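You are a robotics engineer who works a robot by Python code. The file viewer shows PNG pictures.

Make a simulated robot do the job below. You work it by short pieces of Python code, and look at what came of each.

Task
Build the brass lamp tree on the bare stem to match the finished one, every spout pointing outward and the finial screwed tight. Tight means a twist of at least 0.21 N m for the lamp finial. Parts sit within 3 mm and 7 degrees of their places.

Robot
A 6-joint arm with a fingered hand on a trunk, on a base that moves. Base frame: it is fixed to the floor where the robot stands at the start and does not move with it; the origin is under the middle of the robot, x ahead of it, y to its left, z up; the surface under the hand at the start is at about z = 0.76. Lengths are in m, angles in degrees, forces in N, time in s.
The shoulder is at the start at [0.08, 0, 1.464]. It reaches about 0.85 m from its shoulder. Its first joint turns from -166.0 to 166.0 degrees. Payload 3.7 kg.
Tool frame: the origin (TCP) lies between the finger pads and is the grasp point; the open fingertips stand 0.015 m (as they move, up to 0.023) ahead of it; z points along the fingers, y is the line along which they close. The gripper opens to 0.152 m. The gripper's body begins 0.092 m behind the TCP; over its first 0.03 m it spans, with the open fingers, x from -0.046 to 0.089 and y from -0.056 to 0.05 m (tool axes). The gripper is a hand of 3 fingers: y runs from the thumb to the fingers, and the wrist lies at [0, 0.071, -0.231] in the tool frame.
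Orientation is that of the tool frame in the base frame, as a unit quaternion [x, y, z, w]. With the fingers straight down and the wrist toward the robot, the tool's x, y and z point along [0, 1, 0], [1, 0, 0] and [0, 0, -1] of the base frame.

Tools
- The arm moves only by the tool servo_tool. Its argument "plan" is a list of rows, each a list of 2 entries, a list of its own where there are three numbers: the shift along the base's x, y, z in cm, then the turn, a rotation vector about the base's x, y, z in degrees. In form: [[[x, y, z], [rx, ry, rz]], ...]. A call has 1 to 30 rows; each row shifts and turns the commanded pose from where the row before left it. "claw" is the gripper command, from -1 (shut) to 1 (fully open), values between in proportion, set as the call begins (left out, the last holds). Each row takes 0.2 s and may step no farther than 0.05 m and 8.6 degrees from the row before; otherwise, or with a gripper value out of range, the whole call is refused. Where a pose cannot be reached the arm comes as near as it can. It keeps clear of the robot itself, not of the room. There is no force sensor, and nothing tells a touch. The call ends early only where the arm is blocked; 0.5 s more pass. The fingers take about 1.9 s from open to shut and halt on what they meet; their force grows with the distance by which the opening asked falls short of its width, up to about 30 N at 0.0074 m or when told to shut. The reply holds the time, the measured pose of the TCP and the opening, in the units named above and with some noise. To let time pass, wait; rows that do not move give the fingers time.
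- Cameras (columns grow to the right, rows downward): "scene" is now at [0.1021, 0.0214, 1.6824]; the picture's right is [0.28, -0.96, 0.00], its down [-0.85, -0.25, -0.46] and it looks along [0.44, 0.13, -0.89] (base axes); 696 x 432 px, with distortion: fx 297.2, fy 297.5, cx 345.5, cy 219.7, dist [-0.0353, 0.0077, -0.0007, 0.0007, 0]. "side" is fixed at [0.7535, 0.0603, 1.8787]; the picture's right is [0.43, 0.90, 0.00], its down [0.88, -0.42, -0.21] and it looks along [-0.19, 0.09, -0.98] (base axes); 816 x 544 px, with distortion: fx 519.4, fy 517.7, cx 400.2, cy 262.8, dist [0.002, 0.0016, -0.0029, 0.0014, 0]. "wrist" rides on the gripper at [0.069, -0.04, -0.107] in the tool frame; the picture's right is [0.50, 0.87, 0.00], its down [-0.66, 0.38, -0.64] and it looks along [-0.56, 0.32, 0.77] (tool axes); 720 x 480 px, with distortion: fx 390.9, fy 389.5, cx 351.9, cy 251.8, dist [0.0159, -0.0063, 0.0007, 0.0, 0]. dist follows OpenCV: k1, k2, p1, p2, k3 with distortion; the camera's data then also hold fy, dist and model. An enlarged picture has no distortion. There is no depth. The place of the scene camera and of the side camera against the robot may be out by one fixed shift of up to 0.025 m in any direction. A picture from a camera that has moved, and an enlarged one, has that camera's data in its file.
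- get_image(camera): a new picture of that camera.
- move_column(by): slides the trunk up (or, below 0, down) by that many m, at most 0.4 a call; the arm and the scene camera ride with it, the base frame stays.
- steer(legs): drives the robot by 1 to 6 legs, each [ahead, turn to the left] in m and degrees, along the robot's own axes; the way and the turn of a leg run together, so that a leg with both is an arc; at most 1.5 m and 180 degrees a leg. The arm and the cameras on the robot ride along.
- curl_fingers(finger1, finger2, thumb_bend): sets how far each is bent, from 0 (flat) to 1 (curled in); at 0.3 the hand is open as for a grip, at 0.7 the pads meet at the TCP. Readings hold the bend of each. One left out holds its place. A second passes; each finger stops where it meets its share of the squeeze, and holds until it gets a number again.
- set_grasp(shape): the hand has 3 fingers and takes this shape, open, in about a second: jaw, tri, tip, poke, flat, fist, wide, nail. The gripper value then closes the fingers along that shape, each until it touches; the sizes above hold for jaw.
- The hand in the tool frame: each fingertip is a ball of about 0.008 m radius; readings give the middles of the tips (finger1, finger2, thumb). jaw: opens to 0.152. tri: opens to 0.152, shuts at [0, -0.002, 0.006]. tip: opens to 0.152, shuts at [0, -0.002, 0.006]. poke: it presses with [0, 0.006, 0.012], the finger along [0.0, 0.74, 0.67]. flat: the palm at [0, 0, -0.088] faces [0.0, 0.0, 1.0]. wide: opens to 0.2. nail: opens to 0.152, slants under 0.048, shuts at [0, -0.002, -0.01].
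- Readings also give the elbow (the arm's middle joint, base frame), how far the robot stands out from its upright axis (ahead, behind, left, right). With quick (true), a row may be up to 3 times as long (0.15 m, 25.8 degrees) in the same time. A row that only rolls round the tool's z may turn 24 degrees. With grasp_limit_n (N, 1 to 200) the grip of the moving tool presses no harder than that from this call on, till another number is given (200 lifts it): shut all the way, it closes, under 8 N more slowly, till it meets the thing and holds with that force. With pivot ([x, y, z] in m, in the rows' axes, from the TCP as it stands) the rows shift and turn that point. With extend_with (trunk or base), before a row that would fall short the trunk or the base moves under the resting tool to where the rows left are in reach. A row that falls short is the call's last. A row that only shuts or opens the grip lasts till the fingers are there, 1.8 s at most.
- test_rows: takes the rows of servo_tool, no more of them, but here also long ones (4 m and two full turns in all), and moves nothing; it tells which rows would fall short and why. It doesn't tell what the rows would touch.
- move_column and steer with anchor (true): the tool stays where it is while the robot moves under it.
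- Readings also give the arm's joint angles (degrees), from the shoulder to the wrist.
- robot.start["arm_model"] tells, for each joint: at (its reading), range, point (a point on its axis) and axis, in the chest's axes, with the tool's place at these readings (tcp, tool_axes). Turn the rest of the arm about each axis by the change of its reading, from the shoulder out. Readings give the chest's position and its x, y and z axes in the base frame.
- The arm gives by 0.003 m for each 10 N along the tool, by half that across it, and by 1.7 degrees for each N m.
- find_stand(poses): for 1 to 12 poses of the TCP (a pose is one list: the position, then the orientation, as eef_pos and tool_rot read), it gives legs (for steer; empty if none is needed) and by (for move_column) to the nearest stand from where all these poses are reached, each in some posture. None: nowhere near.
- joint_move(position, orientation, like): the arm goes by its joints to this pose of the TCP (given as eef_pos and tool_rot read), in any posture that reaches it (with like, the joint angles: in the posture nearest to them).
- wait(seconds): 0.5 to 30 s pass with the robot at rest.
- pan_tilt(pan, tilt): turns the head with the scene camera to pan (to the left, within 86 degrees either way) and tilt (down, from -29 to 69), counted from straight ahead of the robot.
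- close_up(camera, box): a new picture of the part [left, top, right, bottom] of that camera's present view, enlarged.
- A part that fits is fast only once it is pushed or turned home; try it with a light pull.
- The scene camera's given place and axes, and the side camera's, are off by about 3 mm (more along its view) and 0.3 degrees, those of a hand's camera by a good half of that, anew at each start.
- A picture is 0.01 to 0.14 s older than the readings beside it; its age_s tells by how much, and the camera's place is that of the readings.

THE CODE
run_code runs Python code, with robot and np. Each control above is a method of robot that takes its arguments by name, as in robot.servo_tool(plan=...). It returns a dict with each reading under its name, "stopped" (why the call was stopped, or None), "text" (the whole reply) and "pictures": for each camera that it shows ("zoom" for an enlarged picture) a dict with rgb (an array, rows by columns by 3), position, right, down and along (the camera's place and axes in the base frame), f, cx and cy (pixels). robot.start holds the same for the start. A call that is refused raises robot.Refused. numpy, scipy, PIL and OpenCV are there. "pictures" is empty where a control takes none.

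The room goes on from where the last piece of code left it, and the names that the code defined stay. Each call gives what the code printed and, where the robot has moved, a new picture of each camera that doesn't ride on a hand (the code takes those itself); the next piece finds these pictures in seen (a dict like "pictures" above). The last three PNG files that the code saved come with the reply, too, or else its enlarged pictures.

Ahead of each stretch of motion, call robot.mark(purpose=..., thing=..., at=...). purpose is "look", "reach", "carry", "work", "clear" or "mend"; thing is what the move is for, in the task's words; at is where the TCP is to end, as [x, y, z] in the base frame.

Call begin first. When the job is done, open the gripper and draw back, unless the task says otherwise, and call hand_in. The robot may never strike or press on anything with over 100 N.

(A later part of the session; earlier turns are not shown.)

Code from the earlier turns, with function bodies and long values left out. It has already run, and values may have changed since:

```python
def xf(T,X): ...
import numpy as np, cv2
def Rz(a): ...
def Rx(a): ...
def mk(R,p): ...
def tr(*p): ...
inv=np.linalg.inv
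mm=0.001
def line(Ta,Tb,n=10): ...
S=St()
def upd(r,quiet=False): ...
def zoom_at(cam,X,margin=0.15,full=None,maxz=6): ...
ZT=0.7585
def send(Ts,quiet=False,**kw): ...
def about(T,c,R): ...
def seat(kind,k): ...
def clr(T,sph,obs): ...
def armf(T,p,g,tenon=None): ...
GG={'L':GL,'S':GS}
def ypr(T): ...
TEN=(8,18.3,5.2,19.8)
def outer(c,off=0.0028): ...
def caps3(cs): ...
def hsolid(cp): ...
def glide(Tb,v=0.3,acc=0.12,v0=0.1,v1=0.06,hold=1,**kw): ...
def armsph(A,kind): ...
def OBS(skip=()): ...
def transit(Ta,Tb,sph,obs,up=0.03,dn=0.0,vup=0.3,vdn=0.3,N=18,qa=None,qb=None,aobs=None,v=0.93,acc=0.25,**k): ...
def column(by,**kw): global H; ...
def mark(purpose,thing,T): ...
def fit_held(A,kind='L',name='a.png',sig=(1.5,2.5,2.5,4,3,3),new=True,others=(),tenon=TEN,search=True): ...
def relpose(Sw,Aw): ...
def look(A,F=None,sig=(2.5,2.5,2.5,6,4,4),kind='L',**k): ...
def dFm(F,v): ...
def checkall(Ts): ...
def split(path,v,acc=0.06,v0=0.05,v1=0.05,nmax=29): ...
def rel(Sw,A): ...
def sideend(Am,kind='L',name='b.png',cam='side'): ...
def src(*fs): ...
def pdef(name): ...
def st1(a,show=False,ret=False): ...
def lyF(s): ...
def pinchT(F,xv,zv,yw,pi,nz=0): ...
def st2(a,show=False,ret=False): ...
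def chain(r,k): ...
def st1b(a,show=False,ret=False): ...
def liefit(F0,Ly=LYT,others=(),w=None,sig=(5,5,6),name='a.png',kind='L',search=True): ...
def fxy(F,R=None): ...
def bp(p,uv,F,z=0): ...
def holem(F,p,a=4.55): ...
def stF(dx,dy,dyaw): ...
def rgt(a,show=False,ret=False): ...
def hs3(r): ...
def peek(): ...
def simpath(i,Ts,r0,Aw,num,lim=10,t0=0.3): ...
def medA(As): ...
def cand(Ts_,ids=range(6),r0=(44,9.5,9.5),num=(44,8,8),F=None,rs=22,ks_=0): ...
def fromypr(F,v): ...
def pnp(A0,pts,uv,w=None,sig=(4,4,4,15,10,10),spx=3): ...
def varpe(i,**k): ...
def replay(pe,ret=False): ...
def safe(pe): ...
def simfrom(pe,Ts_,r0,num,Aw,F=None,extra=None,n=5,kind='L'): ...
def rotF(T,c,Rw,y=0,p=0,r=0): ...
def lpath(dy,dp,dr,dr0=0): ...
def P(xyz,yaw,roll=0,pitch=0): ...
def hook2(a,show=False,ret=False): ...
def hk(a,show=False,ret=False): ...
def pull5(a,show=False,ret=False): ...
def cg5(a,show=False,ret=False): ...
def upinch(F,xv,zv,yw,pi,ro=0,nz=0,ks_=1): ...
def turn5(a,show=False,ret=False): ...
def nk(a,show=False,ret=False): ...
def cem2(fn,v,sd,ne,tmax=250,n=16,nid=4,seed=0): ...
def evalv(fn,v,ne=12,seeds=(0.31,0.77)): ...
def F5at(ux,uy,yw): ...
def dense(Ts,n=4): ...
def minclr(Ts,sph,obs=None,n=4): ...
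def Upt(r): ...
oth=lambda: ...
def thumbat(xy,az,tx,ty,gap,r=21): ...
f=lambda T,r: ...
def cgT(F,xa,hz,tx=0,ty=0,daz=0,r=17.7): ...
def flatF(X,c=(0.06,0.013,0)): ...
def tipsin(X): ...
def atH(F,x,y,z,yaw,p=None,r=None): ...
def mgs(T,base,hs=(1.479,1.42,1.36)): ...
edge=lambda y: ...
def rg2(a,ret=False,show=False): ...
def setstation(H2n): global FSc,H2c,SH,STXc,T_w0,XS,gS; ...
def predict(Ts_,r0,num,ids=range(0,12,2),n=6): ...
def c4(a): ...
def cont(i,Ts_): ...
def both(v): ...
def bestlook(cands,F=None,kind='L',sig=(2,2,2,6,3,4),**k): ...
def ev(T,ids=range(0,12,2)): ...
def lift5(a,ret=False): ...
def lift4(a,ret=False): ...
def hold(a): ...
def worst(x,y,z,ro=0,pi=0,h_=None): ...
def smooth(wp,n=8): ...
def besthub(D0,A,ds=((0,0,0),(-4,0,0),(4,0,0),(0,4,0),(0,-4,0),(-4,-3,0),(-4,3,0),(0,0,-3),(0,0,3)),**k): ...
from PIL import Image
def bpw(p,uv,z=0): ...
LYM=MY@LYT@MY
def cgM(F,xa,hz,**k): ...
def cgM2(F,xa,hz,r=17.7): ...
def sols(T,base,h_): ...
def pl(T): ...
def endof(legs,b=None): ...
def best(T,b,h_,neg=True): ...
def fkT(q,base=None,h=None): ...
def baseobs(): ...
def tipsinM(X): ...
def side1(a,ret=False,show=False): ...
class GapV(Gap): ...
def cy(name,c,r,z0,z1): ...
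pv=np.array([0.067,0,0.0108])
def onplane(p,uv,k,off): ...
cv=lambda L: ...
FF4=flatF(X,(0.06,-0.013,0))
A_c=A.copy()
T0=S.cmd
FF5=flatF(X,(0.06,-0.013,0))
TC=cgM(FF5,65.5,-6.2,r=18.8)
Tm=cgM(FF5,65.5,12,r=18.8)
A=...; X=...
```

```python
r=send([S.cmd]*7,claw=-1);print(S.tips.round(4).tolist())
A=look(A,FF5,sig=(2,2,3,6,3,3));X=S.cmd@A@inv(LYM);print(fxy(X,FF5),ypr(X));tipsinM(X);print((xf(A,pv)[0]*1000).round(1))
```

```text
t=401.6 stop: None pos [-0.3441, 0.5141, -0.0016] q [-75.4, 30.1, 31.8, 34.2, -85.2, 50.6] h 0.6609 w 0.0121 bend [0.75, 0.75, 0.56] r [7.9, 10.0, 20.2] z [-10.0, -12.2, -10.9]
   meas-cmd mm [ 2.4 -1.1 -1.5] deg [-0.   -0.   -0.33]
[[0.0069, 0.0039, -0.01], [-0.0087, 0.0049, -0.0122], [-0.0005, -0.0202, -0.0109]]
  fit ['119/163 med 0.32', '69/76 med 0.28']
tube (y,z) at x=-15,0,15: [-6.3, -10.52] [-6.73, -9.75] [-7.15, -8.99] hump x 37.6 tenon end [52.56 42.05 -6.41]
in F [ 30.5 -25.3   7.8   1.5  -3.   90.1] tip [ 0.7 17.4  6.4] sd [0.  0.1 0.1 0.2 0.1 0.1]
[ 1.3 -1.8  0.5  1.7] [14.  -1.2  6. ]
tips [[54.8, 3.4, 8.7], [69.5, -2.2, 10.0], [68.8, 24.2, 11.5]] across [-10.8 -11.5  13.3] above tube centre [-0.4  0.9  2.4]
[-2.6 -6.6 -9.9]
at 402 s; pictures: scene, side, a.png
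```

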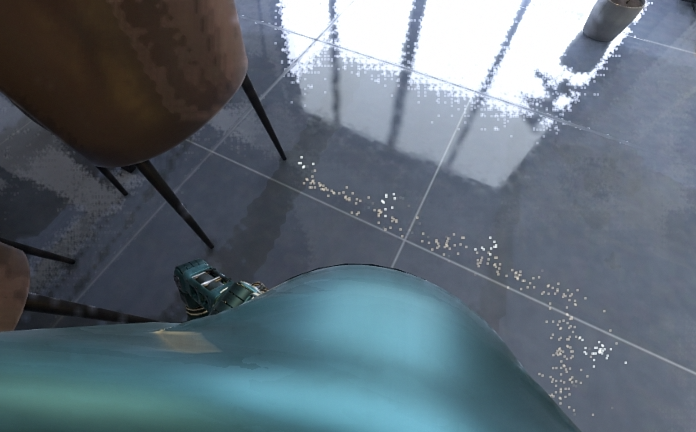

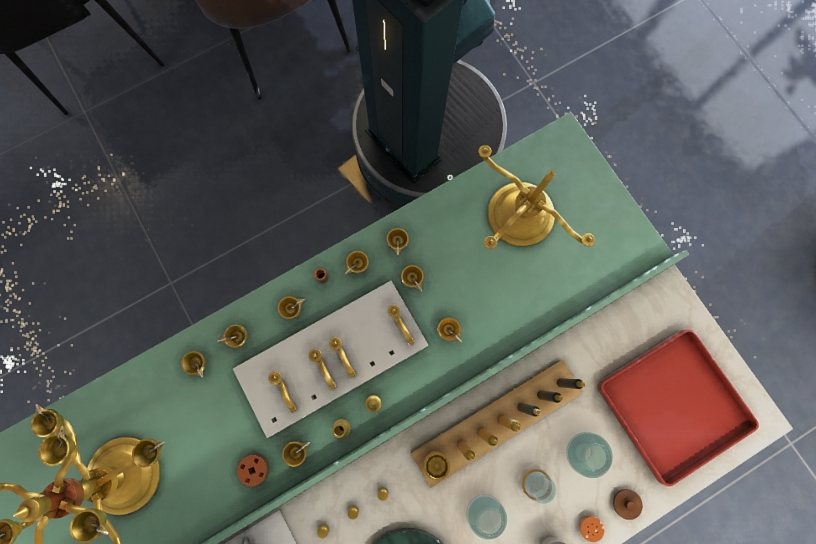

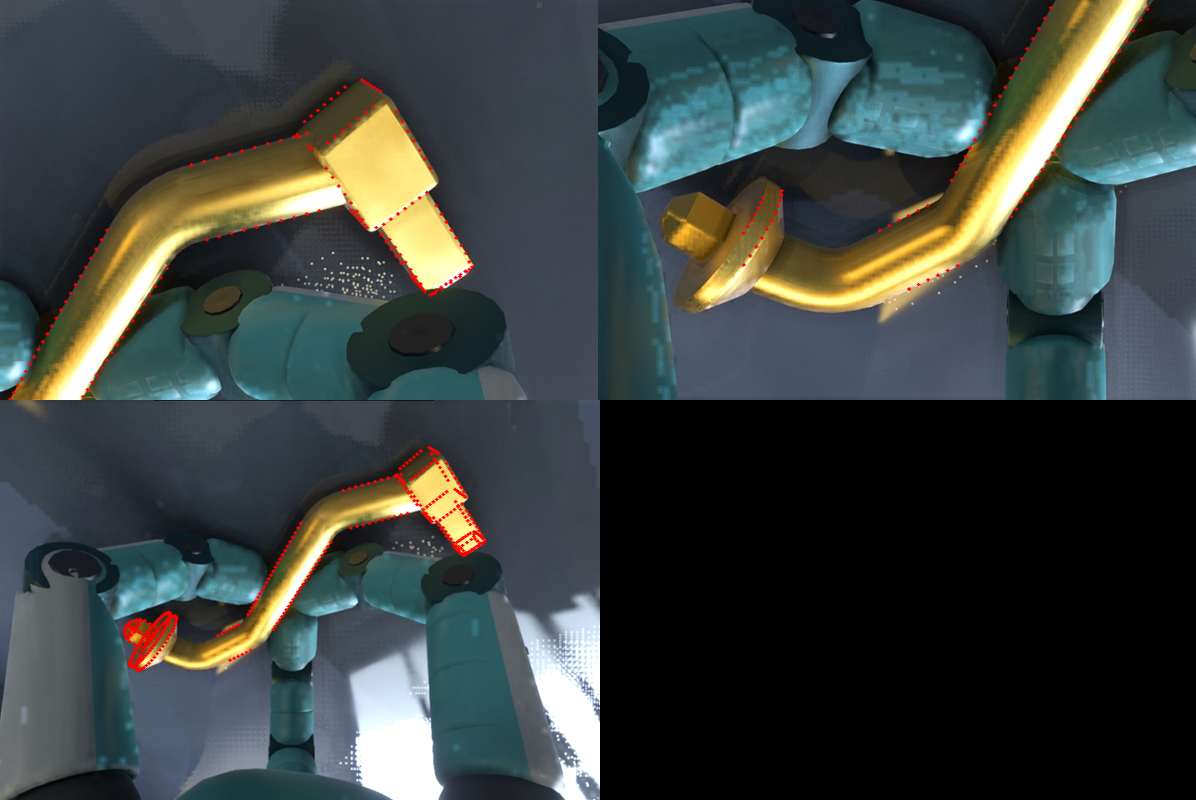

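```python
A_c=A.copy();T0=S.cmd
r=send([tr(0,0,z*mm)@T0 for z in(0,1.5,4,8,12,15,16,16,16)]);print(S.tips.round(4).tolist())
A=bestlook([A,inv(S.cmd)@T0@A],FF5,sig=(2,2,3,8,4,4));X=S.cmd@A@inv(LYM);tipsinM(X);print(relpose(A_c,A).round(1),(xf(A,pv)[0]*1000).round(1))
```

```text
t=403.4 stop: None pos [-0.3472, 0.5161, 0.014] q [-75.4, 26.6, 42.7, 34.0, -91.3, 54.7] h 0.6610 w 0.0102 bend [0.75, 0.75, 0.56] r [6.4, 7.7, 20.0] z [-10.2, -11.8, -8.7]
   meas-cmd mm [-0.7  0.9 -1.9] deg [ 0.11  0.03 -0.33]
[[0.0057, 0.0029, -0.0102], [-0.0069, 0.0035, -0.0118], [-0.0002, -0.02, -0.0087]]
[(147, [(128, 167), (58, 75)]), (141, [(128, 171), (56, 75)])]
  fit ['130/167 med 0.65', '57/77 med 0.59']
tube (y,z) at x=-15,0,15: [-6.06, -8.35] [-6.7, -8.21] [-7.33, -8.07] hump x 37.9 tenon end [53.58 41.29 -9.49]
in F [ 30.4 -25.8  23.9   2.3   0.1  92.1] tip [-0.1 16.3 25.5] sd [0.  0.1 0.1 0.2 0.1 0.1]
tips [[56.5, 3.7, 9.8], [68.4, -0.5, 11.2], [68.4, 24.1, 11.5]] across [-10.  -10.3  13.1] above tube centre [0.6 2.1 2.4]
[-0.3  2.4  1.   2.   0.8 -3.2] [-2.4 -6.5 -8.2]
at 403 s; pictures: scene, side, a.png
```

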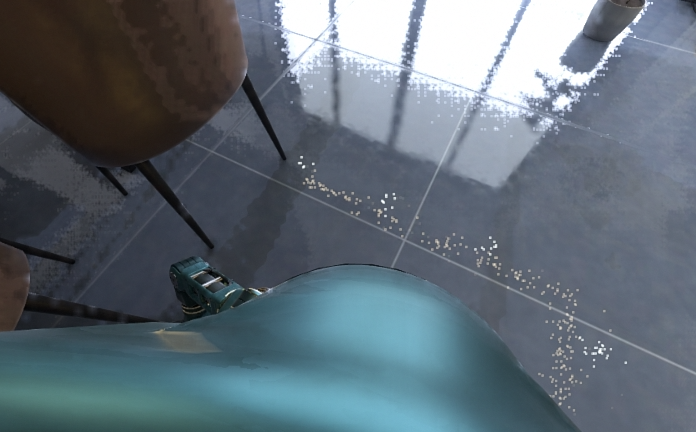

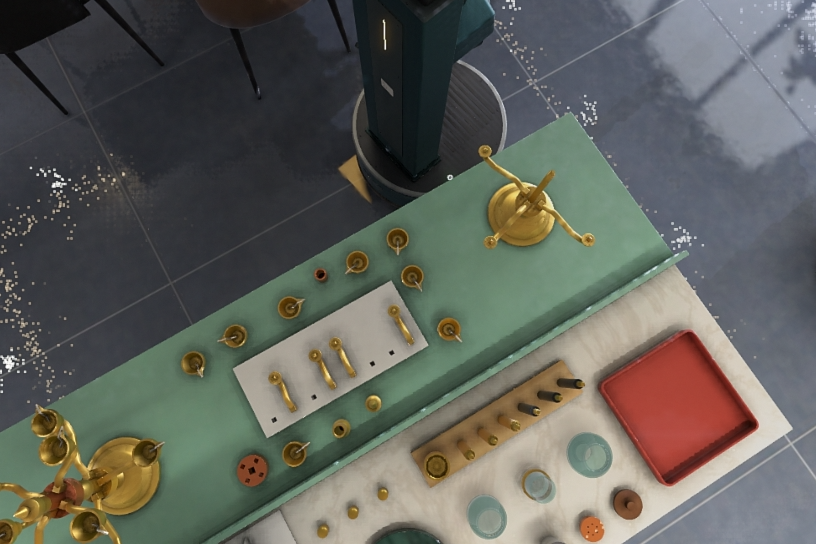

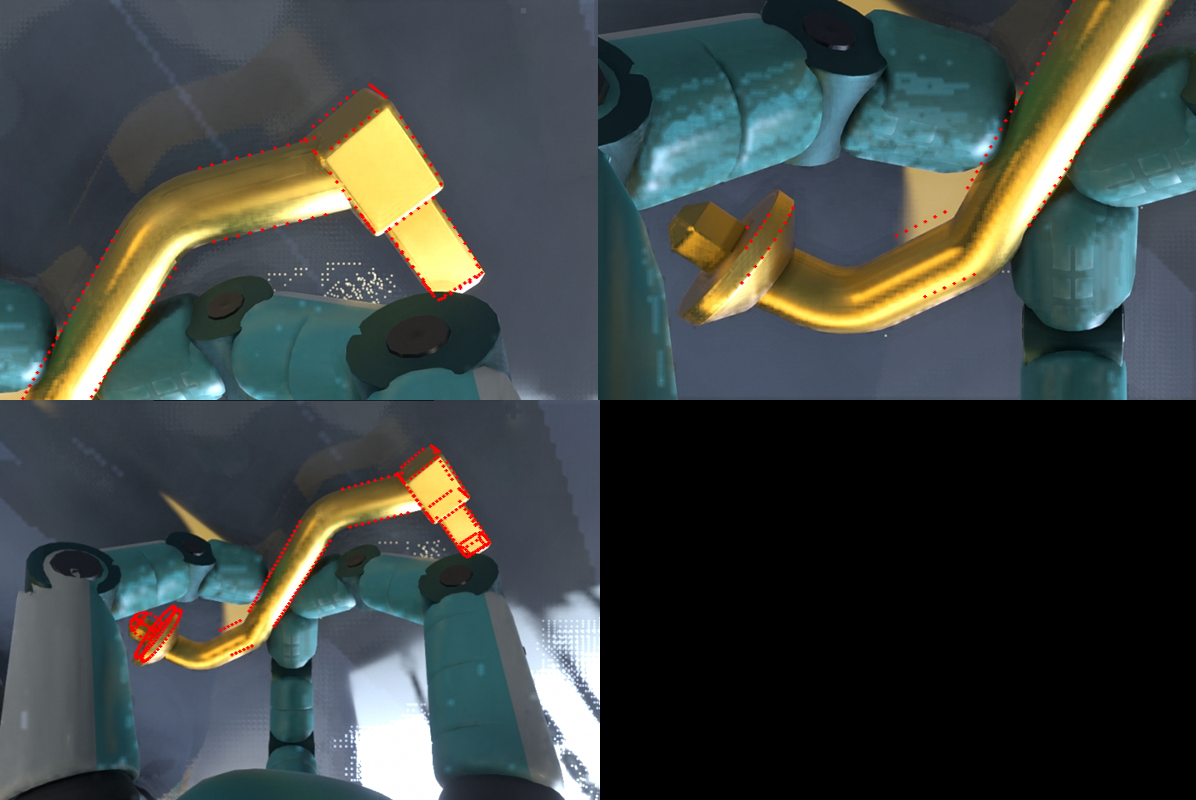

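```python
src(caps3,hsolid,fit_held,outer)
_chain_std=chain;NAIL=True
def chain_nail(r,k):
    kn=np.array([r+0.0228,-0.0165]);b=np.array([0.038,-0.087]);d=kn-b;D=np.hypot(*d);l1,l2=0.049,0.035;a=(l1*l1-l2*l2+D*D)/(2*D);h_=np.sqrt(max(l1*l1-a*a,0));m_=b+d*a/D+np.array([d[1],-d[0]])/D*h_
    return np.array([[r,-0.0095],kn,m_,b])
def chain(r,k): return chain_nail(r,k) if NAIL and r<0.032 else _chain_std(r,k)
print((chain(0.0231,0)*1000).round(1))
```

```text
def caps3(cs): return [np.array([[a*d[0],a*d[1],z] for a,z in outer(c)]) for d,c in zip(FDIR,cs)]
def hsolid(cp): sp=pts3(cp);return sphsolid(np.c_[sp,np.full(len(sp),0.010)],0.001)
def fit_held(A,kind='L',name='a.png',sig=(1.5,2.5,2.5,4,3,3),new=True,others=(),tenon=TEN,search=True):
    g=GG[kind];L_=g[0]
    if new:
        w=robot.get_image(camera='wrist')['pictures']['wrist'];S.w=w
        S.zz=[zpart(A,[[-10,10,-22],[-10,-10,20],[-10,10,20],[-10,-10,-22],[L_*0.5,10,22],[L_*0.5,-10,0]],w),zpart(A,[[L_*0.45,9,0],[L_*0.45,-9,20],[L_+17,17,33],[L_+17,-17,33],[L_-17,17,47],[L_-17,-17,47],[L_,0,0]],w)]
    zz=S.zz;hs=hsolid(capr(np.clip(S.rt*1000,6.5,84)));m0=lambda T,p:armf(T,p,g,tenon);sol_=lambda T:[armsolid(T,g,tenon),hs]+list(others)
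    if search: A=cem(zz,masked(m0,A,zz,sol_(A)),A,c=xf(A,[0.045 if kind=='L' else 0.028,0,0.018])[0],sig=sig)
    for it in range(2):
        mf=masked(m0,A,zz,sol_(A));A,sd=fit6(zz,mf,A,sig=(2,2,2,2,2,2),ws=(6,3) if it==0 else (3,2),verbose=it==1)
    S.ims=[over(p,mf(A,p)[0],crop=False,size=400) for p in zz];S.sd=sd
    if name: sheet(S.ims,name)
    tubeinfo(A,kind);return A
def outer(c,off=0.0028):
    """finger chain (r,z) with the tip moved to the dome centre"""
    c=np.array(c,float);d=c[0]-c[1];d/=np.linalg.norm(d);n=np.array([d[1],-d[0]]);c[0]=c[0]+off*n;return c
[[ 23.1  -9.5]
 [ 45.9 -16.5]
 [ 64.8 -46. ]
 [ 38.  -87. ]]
at 403 s; pictures: none, as the robot has not moved
```

```python
rot=lambda A_,R: A_@about(np.eye(4),pv,R)
A=bestlook([A,rot(A,Rx(8)),rot(A,Rx(-8)),rot(A,Rz(5)),rot(A,Rz(-5)),tr(0,0,-0.003)@A],FF5,sig=(2,2,3,8,4,4));X=S.cmd@A@inv(LYM);tipsinM(X);print(relpose(A_c,A).round(1),(xf(A,pv)[0]*1000).round(1),S.ok)
```

```text
[(181, [(94, 143), (135, 154)]), (180, [(93, 143), (135, 154)]), (180, [(93, 143), (135, 154)]), (180, [(93, 143), (135, 154)]), (180, [(93, 143), (135, 154)]), (180, [(93, 143), (135, 154)])]
  fit ['97/144 med 0.37', '136/153 med 0.39']
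tube (y,z) at x=-15,0,15: [-6.35, -11.37] [-6.99, -10.48] [-7.63, -9.6] hump x 37.6 tenon end [ 53.47  40.9  -11.13]
in F [ 30.8 -26.   24.3   2.4  -1.9  95. ] tip [ 0.2 16.  27.1] sd [0.  0.1 0.1 0.1 0.  0.1]
tips [[56.3, 3.8, 7.3], [68.3, -0.4, 8.1], [68.1, 24.2, 9.7]] across [-10.  -10.2  13.1] above tube centre [-1.8 -1.   0.6]
[-0.   3.   1.3  4.9  0.8 -1.2] [ -2.6  -6.8 -10.6] 0.7710437710437711
at 403 s; pictures: a.png
```

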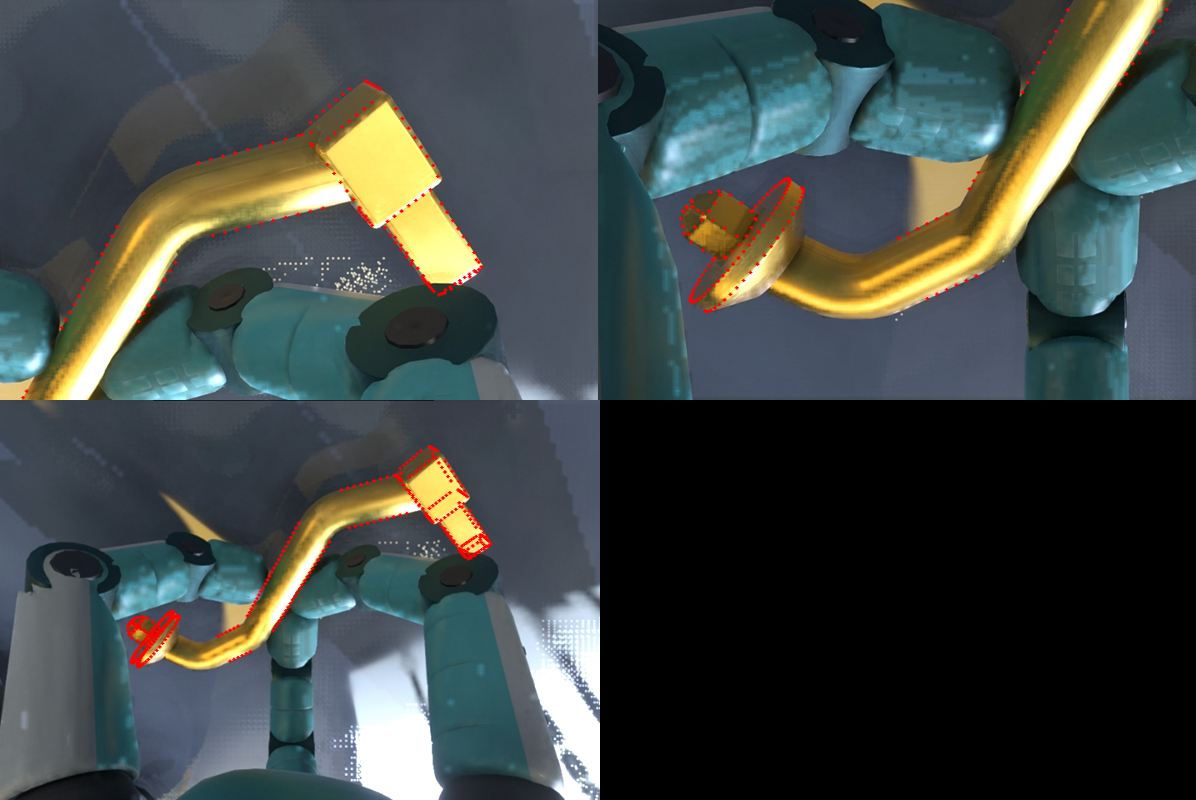

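```python
A_pick=A.copy();Ts1=seat('L',1)@inv(A);print(Ts1[:3,3].round(3),Ts1[:3,:3].T.round(2).tolist(),xf(Ts1,[0,0.0706,-0.2306]).round(3))
sphN=np.r_[hs3([7,8,20])];print([(o[0],float(clr(Ts1,sphN,[o])[0])) for o in OBS() if clr(Ts1,sphN,[o])[0]<35])
print([(o[0],float(clr(Ts1,hs3([24,24,30]),[o])[0])) for o in OBS() if clr(Ts1,hs3([24,24,30]),[o])[0]<35])
res=[]
for a in(0,-0.1,-0.15,-0.2,-0.25,-0.3,-0.35):
    for d in(-40,-55,-70,-85,-100,-115):
        b=endof([[a,d]])
        for h_ in(0.96,1.01,1.06,1.16):
            m,q=best(Ts1,b,h_);m2,q2_=best(tr(0,0,0.04)@Ts1,b,h_)
            if q is None or q2_ is None: continue
            res.append((round(min(m,m2,-q[4],-q2_[4])),a,d,h_,tuple(map(float,b)),q.round(0).astype(int).tolist(),round(float(np.abs(q-S.q).sum()))))
res.sort(key=lambda a:-min(a[0],28)+a[-1]/60);[print(r) for r in res[:16]]
```

```text
[0.549 0.533 0.867] [[0.29, -0.92, 0.27], [0.17, -0.23, -0.96], [0.94, 0.32, 0.09]] [[0.344 0.442 0.779]]
[('table', 16.0), ('collar', 10.3), ('stem', 22.9), ('stud', 27.4), ('hubB', 1.4), ('L2t0', 19.8), ('L2t1', 31.6), ('L2t2', 31.7), ('L2d', 15.7), ('L2p', 15.6), ('L2b', 15.7)]
[('table', 16.0), ('collar', 6.2), ('stem', 17.3), ('stud', 21.6), ('hubB', -4.4), ('L2t0', 16.1), ('L2t1', 27.3), ('L2t2', 31.7), ('L2d', 15.7), ('L2p', 15.6), ('L2b', 10.7), ('L0t0', 32.2), ('L0b', 28.2)]
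(29, 0, -40, 1.06, (0.056, 0.505, 65.6), [94, -1, 111, 129, -55, 64], 406)
(27, 0, -55, 1.16, (0.056, 0.505, 50.6), [78, -5, 94, 137, -69, 46], 370)
(27, 0, -40, 1.16, (0.056, 0.505, 65.6), [94, -1, 90, 137, -70, 47], 378)
(26, 0, -70, 1.16, (0.056, 0.505, 35.6), [62, -8, 97, 138, -68, 45], 363)
(25, -0.1, -115, 1.06, (0.0, 0.443, -9.4), [-12, -4, 116, 138, -33, 36], 348)
(25, 0, -85, 1.16, (0.056, 0.505, 20.6), [44, -11, 100, 139, -66, 43], 355)
(25, 0, -55, 1.06, (0.056, 0.505, 50.6), [78, -4, 115, 129, -54, 65], 398)
(25, -0.15, -55, 1.06, (0.027, 0.364, 50.6), [47, -4, 115, 139, -33, 35], 409)
(25, -0.15, -40, 1.06, (0.045, 0.359, 65.6), [63, -4, 115, 138, -34, 37], 422)
(24, -0.15, -70, 1.06, (0.01, 0.372, 35.6), [31, -4, 115, 140, -32, 33], 395)
(23, 0, -100, 1.16, (0.056, 0.505, 5.6), [24, -13, 101, 141, -64, 39], 348)
(24, -0.1, -40, 1.06, (0.049, 0.407, 65.6), [74, -5, 116, 133, -40, 48], 409)
(23, -0.1, -100, 1.06, (0.007, 0.433, 5.6), [5, -6, 117, 137, -35, 39], 362)
(23, -0.1, -85, 1.06, (0.015, 0.424, 20.6), [23, -6, 117, 135, -36, 42], 374)
(23, -0.15, -85, 1.06, (-0.005, 0.383, 20.6), [14, -3, 114, 141, -31, 31], 381)
(23, -0.1, -70, 1.06, (0.025, 0.417, 35.6), [40, -6, 117, 134, -38, 45], 386)
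at 403 s; pictures: none, as the robot has not moved
```

```python
mark('carry','long arm',Ts1)
glide(tr(0,0,0.025)@S.cmd,v=0.14,acc=0.05,v0=0.04,v1=0.04,hold=1)
A1=look(A,None,sig=(1,1,2,4,3,3),search=False);ch=relpose(A_pick,A1);print('change',ch.round(1),(xf(A1,pv)[0]*1000).round(1),S.tips.round(4).tolist())
if np.abs(ch[3:]).max()<3:
    off=inv(S.T)@S.cmd;r=robot.steer(legs=[[-0.1,-112]]);upd(r);BASE=tuple(float(v) for v in S.base);S.cmd=S.T@off;print(BASE,S.tips.round(4).tolist())
    A=bestlook([A1],None,sig=(1,1,2,4,3,3));print('change',relpose(A_pick,A).round(1),(xf(A,pv)[0]*1000).round(1),S.ok)
```

```text
t=405.0 stop: None pos [-0.3456, 0.5145, 0.0392] q [-75.4, 23.5, 54.0, 34.4, -98.1, 59.3] h 0.6610 w 0.0102 bend [0.75, 0.75, 0.56] r [6.4, 7.7, 20.0] z [-10.2, -11.8, -8.7]
   meas-cmd mm [ 0.9 -0.7 -1.7] deg [ 0.11  0.03 -0.33]
  fit ['96/143 med 0.41', '133/153 med 0.33']
tube (y,z) at x=-15,0,15: [-6.33, -11.36] [-6.94, -10.44] [-7.55, -9.53] hump x 37.6 tenon end [ 53.41  41.04 -10.93]
change [-0.  -0.2 -0.1 -0.  -0.1  0.1] [ -2.6  -6.8 -10.6] [[0.0057, 0.0029, -0.0102], [-0.0069, 0.0035, -0.0118], [-0.0002, -0.02, -0.0087]]
t=410.0 stop: None pos [0.1603, 0.812, 0.0392] q [-75.2, 23.6, 53.6, 34.4, -97.9, 59.0] h 0.6604 w 0.0101 bend [0.75, 0.75, 0.56] r [7.2, 7.7, 18.9] z [-11.2, -11.8, -8.8]
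(0.0026, 0.4415, -5.958023073712743) [[0.006, 0.004, -0.0112], [-0.0069, 0.0035, -0.0118], [0.0005, -0.0189, -0.0088]]
[(209, [(104, 142), (138, 147)])]
  fit ['105/142 med 0.74', '132/148 med 0.54']
tube (y,z) at x=-15,0,15: [-6.16, -11.37] [-6.81, -10.48] [-7.47, -9.59] hump x 38.0 tenon end [ 53.94  40.99 -11.19]
change [-0.5  0.   0.   0.1  0.1 -0. ] [ -2.2  -6.7 -10.6] 0.8373702422145328
at 410 s; pictures: scene, side, a.png
```

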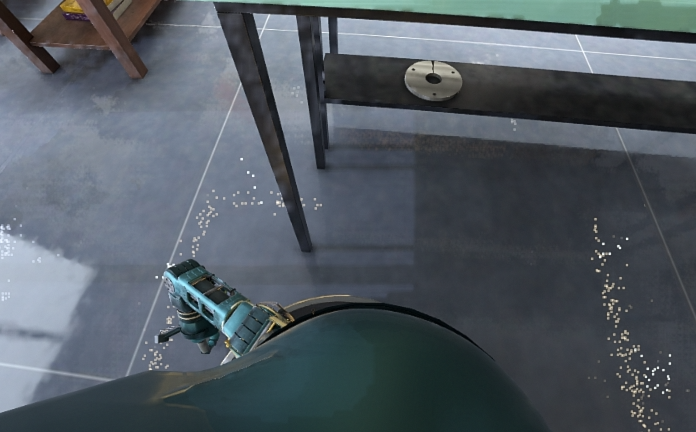

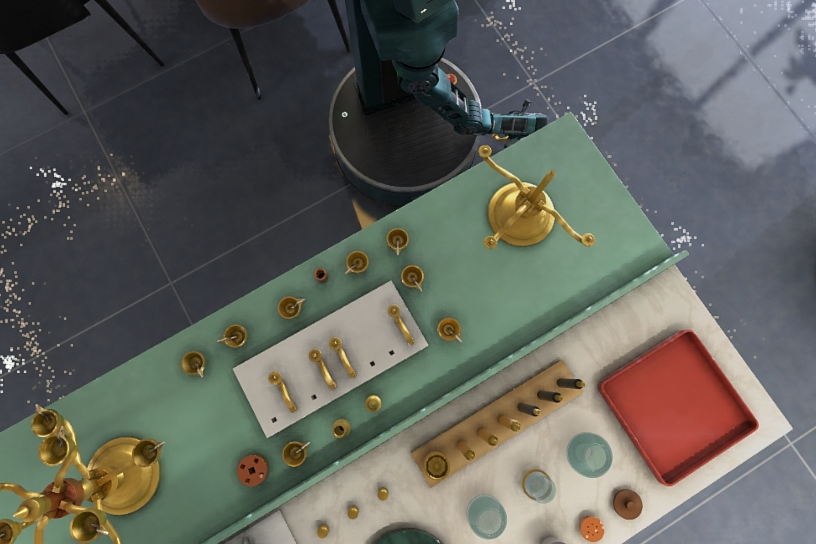

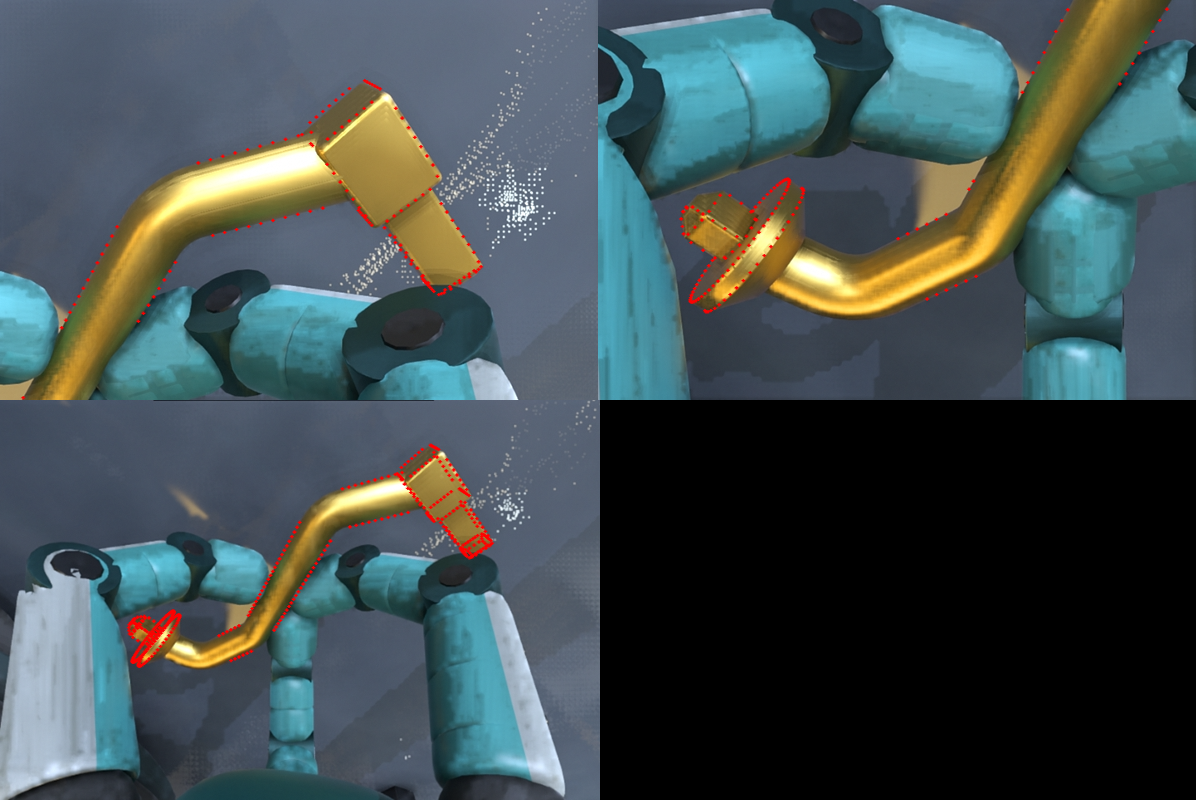

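```python
H=round(float(S.h),4);column(0.4);H=round(float(S.h),4);BASE=tuple(float(v) for v in S.base)
A=bestlook([A],None,sig=(1,1,2,4,3,3));print('change',relpose(A_pick,A).round(1),(xf(A,pv)[0]*1000).round(1),S.ok,S.tips.round(4).tolist())
S1=seat('L',1);sph=np.r_[hs3([7,8,20]),armsph(A,'L')]
Pre=dFm(S1,[14,22,40])@S1@inv(A);m_,qb=best(Pre,BASE,H);print(m_,qb,best(S1@inv(A),BASE,H))
TL=[('tleg','k',np.array([0.435,0.623,0]),np.array([0.42,0.645,0.72]),0.03),('apron','b',mk(Rz(4.5),[0.66,-0.1,ZT-0.05]),np.array([0.21,0.80,0.05]))]
Ts=transit(S.cmd,Pre,sph,OBS()+TL,up=0,dn=dFm(S1,[0.3,6,2])[:3,3]*3,clear=0.05,mg=12,qb=qb,N=20,v=0.6,acc=0.06);print(len(Ts),minclr(Ts,sph,OBS()+TL));t=checkall(Ts)
for T,q in list(zip(Ts,S.Q))[::4]: print((T[:3,3]*1000).round(0),ypr(T@A),q.round(0))
```

```text
t=415.3 stop: None pos [0.1588, 0.8119, 0.439] q [-75.3, 23.7, 53.2, 34.3, -97.7, 58.9] h 1.0613 w 0.0101 bend [0.75, 0.75, 0.56] r [7.2, 7.7, 18.9] z [-11.2, -11.8, -8.8]
H 1.0604 1.0613 [-0.0024 -0.0007 -0.0019]
[(212, [(108, 143), (137, 149)])]
  fit ['107/143 med 0.57', '139/149 med 0.37']
tube (y,z) at x=-15,0,15: [-6.12, -11.38] [-6.76, -10.47] [-7.41, -9.55] hump x 38.0 tenon end [ 53.95  41.05 -11.18]
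change [-0.5 -0.  -0.   0.3  0.1  0. ] [ -2.2  -6.6 -10.6] 0.839041095890411 [[0.006, 0.004, -0.0112], [-0.0069, 0.0035, -0.0118], [0.0005, -0.0189, -0.0088]]
20.064053137118407 [ -9.4697  -7.2082 126.9359 128.4807 -26.8633  47.4452] (np.float64(25.26172952716766), array([ -7.9645,  -5.1022, 115.7308, 138.7383, -34.1577,  36.3162]))
rows 40 margin 12 q4min 53 q2min -14 maxdq 6 tilt 96 zmax 0.917 {'hubB': '21@40', 'L2b': '24@40', 'L2t0': '25@38', 'stem': '26@40', 'L2t1': '26@38'}
41 (21.3, 'hubB', 40.0)
test: every row is in reach
[161. 813. 441.] [-96.8  -1.9  95.1] [-75.  24.  53.  34. -98.  58.]
[184. 819. 466.] [-104.5    2.7   94.6] [ -71.   20.   66.   37. -100.   64.]
[223. 822. 520.] [-118.2   12.6   91.5] [-64.  12.  87.  42. -99.  72.]
[260. 814. 592.] [-135.    24.2   82.1] [-55.   5. 107.  50. -94.  77.]
[292. 797. 668.] [-154.5   32.9   66.5] [-46.  -2. 121.  60. -86.  79.]
[322. 769. 743.] [-177.    35.6   46.3] [-35.  -7. 130.  73. -77.  77.]
[356. 728. 809.] [161.   31.4  26.7] [-25. -11. 134.  87. -67.  74.]
[402. 667. 861.] [141.4  23.1  12. ] [-15. -14. 135. 101. -56.  68.]
[449. 590. 902.] [123.2  13.5   2.2] [ -8. -14. 135. 113. -44.  61.]
[489. 535. 917.] [111.8   3.7  -0.8] [ -7. -12. 133. 123. -31.  53.]
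[524. 539. 907.] [110.7  -0.   -0. ] [ -9.  -7. 127. 128. -27.  47.]
at 415 s; pictures: scene, side, a.png
```

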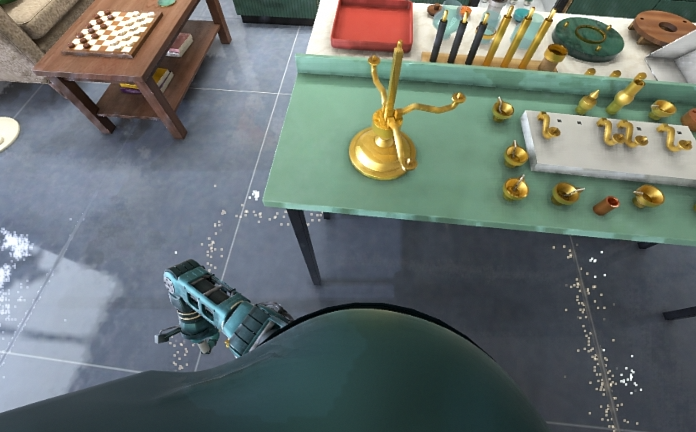

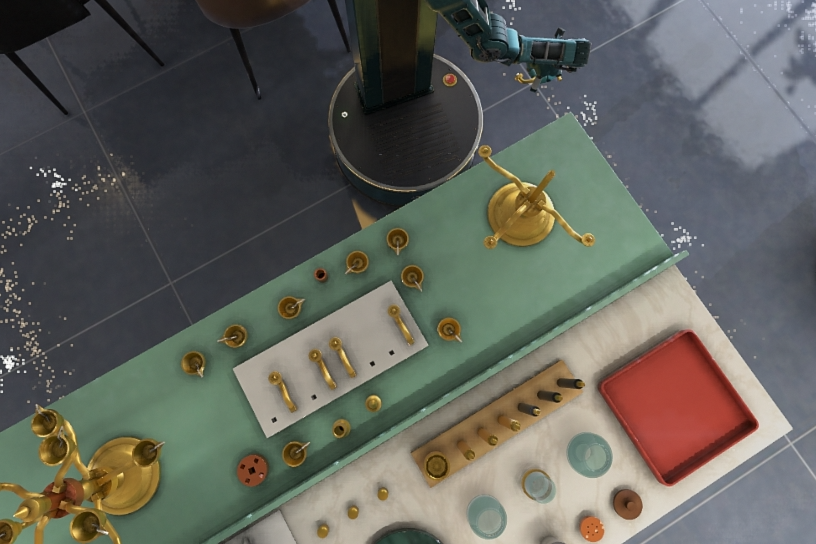

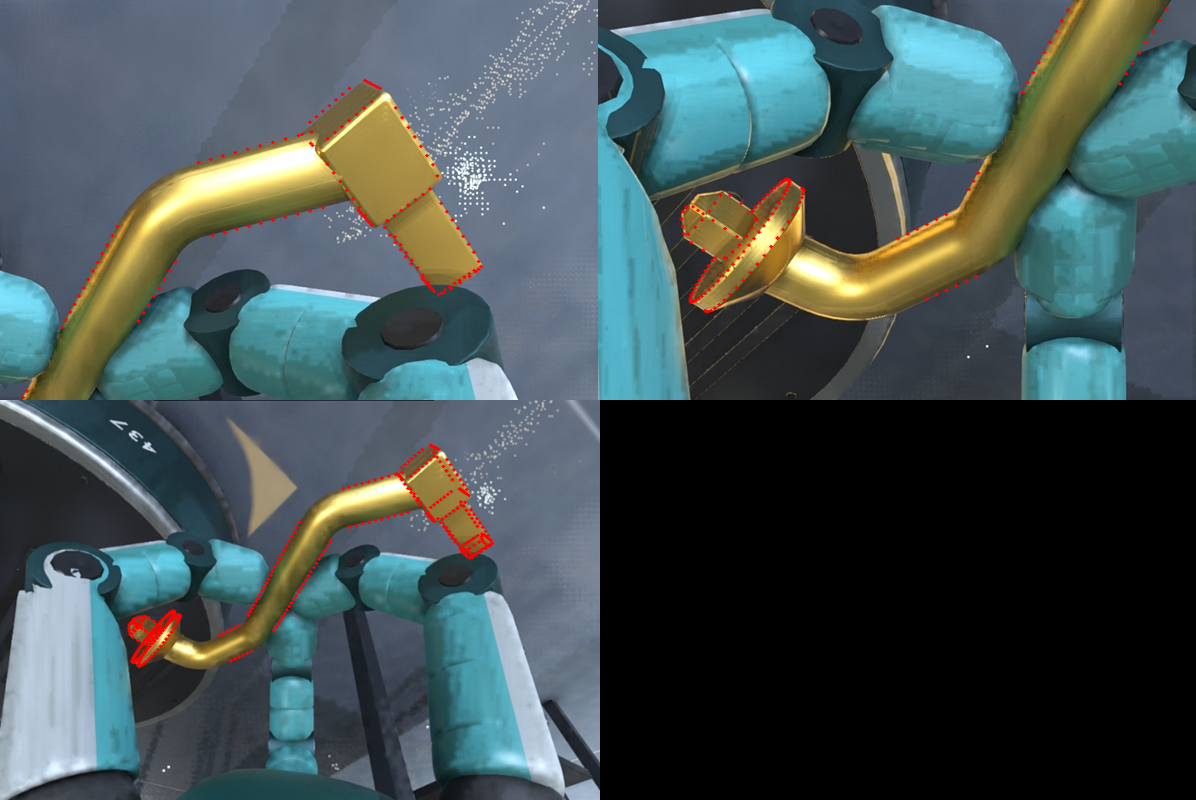

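```python
print('corner',bpw(seen['side'],[(570,113)],ZT).round(3),bpw(seen['scene'],[(262,199)],ZT).round(3),xf(mk(Rz(4.5),[0.66,-0.1,0]),[-0.21,0.8,0]).round(3),minclr(Ts,sph,[o for o in OBS() if o[0]=='table']+TL))
PATH=smooth(Ts[::2] if len(Ts)%2 else Ts[::2]+[Ts[-1]],6);LL=split(PATH,0.55,acc=0.07);print([len(t_) for t_ in LL])
if minclr(Ts,sph,[o for o in OBS() if o[0]=='table']+TL)[0]>35:
    for j,L_ in enumerate(LL):
        send(L_+([L_[-1]] if j==len(LL)-1 else []))
        A1=look(A,None,search=False);ch=relpose(A_pick,A1);print('change',ch.round(1),(xf(A1,pv)[0]*1000).round(1),S.tips.round(4).tolist());A=A1
        if np.abs(ch[3:]).max()>4: break
```

```text
corner [[0.387 0.677 0.758]] [[0.387 0.679 0.758]] [[0.388 0.681 0.   ]] (47.7, 'apron', 25.5)
[26, 26]
t=420.6 stop: None pos [0.3169, 0.7724, 0.7344] q [-36.7, -6.8, 129.2, 71.0, -77.2, 78.0] h 1.0611 w 0.0099 bend [0.75, 0.75, 0.56] r [7.2, 7.7, 18.9] z [-11.2, -11.8, -8.8]
   meas-cmd mm [-1.8  0.1 -1.2] deg [-0.17  0.26 -0.25]
  fit ['117/144 med 0.48', '144/151 med 0.34']
tube (y,z) at x=-15,0,15: [-6.06, -11.14] [-6.79, -10.41] [-7.52, -9.68] hump x 37.9 tenon end [ 54.04  40.74 -11.76]
change [-0.4  0.6  0.3  0.1  0.3 -0.6] [ -2.4  -6.6 -10.5] [[0.006, 0.004, -0.0112], [-0.0069, 0.0035, -0.0118], [0.0005, -0.0189, -0.0088]]
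t=426.3 stop: None pos [0.5213, 0.5375, 0.9059] q [-9.6, -7.5, 127.4, 128.0, -26.3, 48.1] h 1.0611 w 0.01 bend [0.76, 0.75, 0.56] r [7.2, 7.7, 18.5] z [-11.2, -11.8, -9.9]
   meas-cmd mm [-2.3 -1.  -0.8] deg [0.15 0.34 0.01]
  fit ['108/143 med 0.56', '136/147 med 0.37']
tube (y,z) at x=-15,0,15: [-5.98, -11.25] [-6.63, -10.47] [-7.27, -9.68] hump x 38.1 tenon end [ 53.96  41.21 -11.54]
change [-0.6  0.4 -0.2  0.  -0.  -0.4] [ -2.2  -6.5 -10.6] [[0.006, 0.004, -0.0112], [-0.0069, 0.0035, -0.0118], [-0.0004, -0.0185, -0.0099]]
at 426 s; pictures: scene, side, a.png
```

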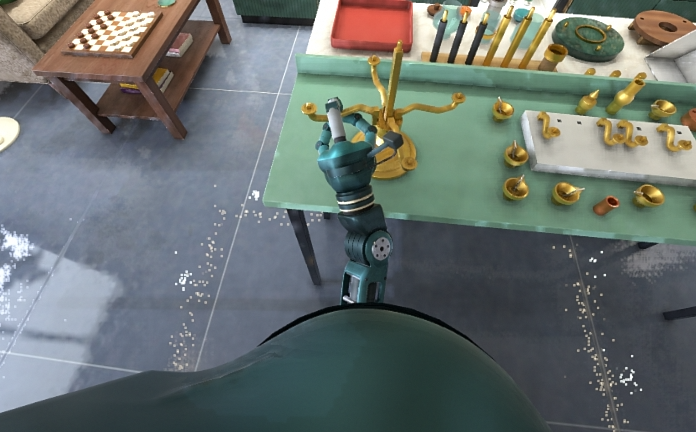

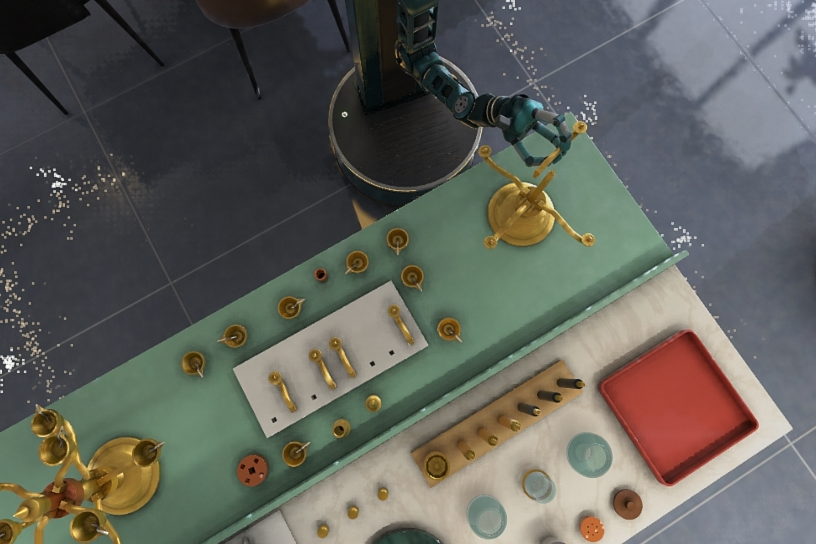

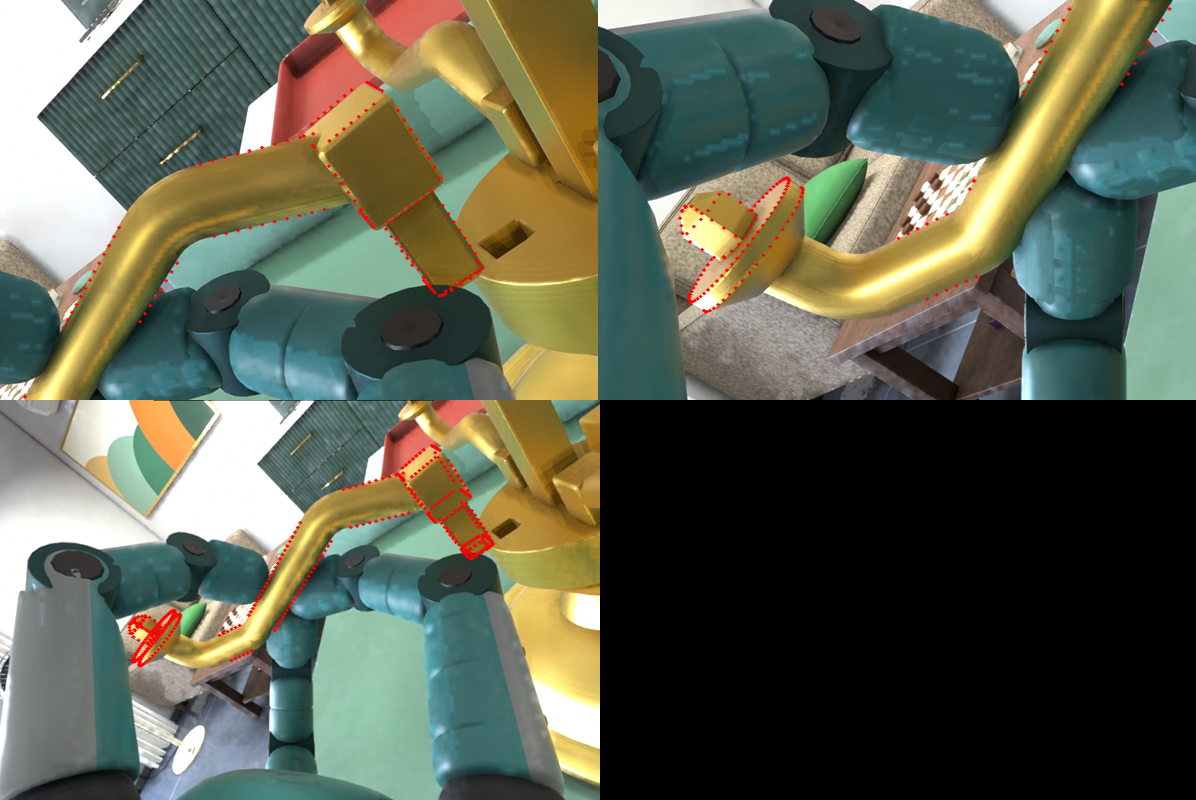

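```python
print(GG,TEN);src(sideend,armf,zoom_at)
EXL=[(seat('L',k),'L') for k in(0,2,3)]
D=besthub(np.eye(4),A,ds=((0,0,0),(3,0,0),(-3,0,0),(0,3,0),(0,-3,0),(3,3,1),(5,0,1)),extra=EXL);Sw=D@S1;X=rel(Sw,A)
zs=zoom_at('side',np.array([[0.48,0.40,0.87],[0.62,0.62,0.9]]),margin=0.02);Image.fromarray(zs['rgb']).save('z.png')
```

```text
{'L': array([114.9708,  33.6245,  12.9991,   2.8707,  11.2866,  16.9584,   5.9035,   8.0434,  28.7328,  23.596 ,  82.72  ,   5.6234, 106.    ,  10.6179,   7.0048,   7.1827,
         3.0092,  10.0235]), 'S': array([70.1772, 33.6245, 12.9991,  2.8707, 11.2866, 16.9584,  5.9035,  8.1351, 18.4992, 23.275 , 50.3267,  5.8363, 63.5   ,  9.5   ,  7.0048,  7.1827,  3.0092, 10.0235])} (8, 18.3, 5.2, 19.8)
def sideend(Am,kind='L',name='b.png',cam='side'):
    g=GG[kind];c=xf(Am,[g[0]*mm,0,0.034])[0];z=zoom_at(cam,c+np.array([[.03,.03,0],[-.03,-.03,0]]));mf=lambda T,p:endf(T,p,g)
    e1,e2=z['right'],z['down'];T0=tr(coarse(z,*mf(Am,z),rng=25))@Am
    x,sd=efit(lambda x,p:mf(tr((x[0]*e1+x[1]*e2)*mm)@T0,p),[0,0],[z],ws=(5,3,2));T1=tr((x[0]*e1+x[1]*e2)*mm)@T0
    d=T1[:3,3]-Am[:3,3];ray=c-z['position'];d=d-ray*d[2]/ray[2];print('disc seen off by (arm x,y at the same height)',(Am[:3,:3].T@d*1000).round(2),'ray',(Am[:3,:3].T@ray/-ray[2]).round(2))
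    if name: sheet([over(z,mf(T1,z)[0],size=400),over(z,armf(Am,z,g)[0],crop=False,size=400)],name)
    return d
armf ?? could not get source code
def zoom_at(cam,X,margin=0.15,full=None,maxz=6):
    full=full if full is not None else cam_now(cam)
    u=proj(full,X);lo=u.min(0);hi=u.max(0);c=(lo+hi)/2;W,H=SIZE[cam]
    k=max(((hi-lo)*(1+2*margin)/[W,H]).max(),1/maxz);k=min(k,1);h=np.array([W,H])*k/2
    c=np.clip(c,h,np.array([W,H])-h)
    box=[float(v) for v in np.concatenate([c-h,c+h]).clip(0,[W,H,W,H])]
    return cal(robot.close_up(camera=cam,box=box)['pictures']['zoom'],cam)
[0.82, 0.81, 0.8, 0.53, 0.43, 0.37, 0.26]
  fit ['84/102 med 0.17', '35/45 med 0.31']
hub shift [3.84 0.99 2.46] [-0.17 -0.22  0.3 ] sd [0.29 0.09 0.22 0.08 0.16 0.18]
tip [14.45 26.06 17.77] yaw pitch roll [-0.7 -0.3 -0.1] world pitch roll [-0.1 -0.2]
at 426 s; pictures: b.png, z.png
```

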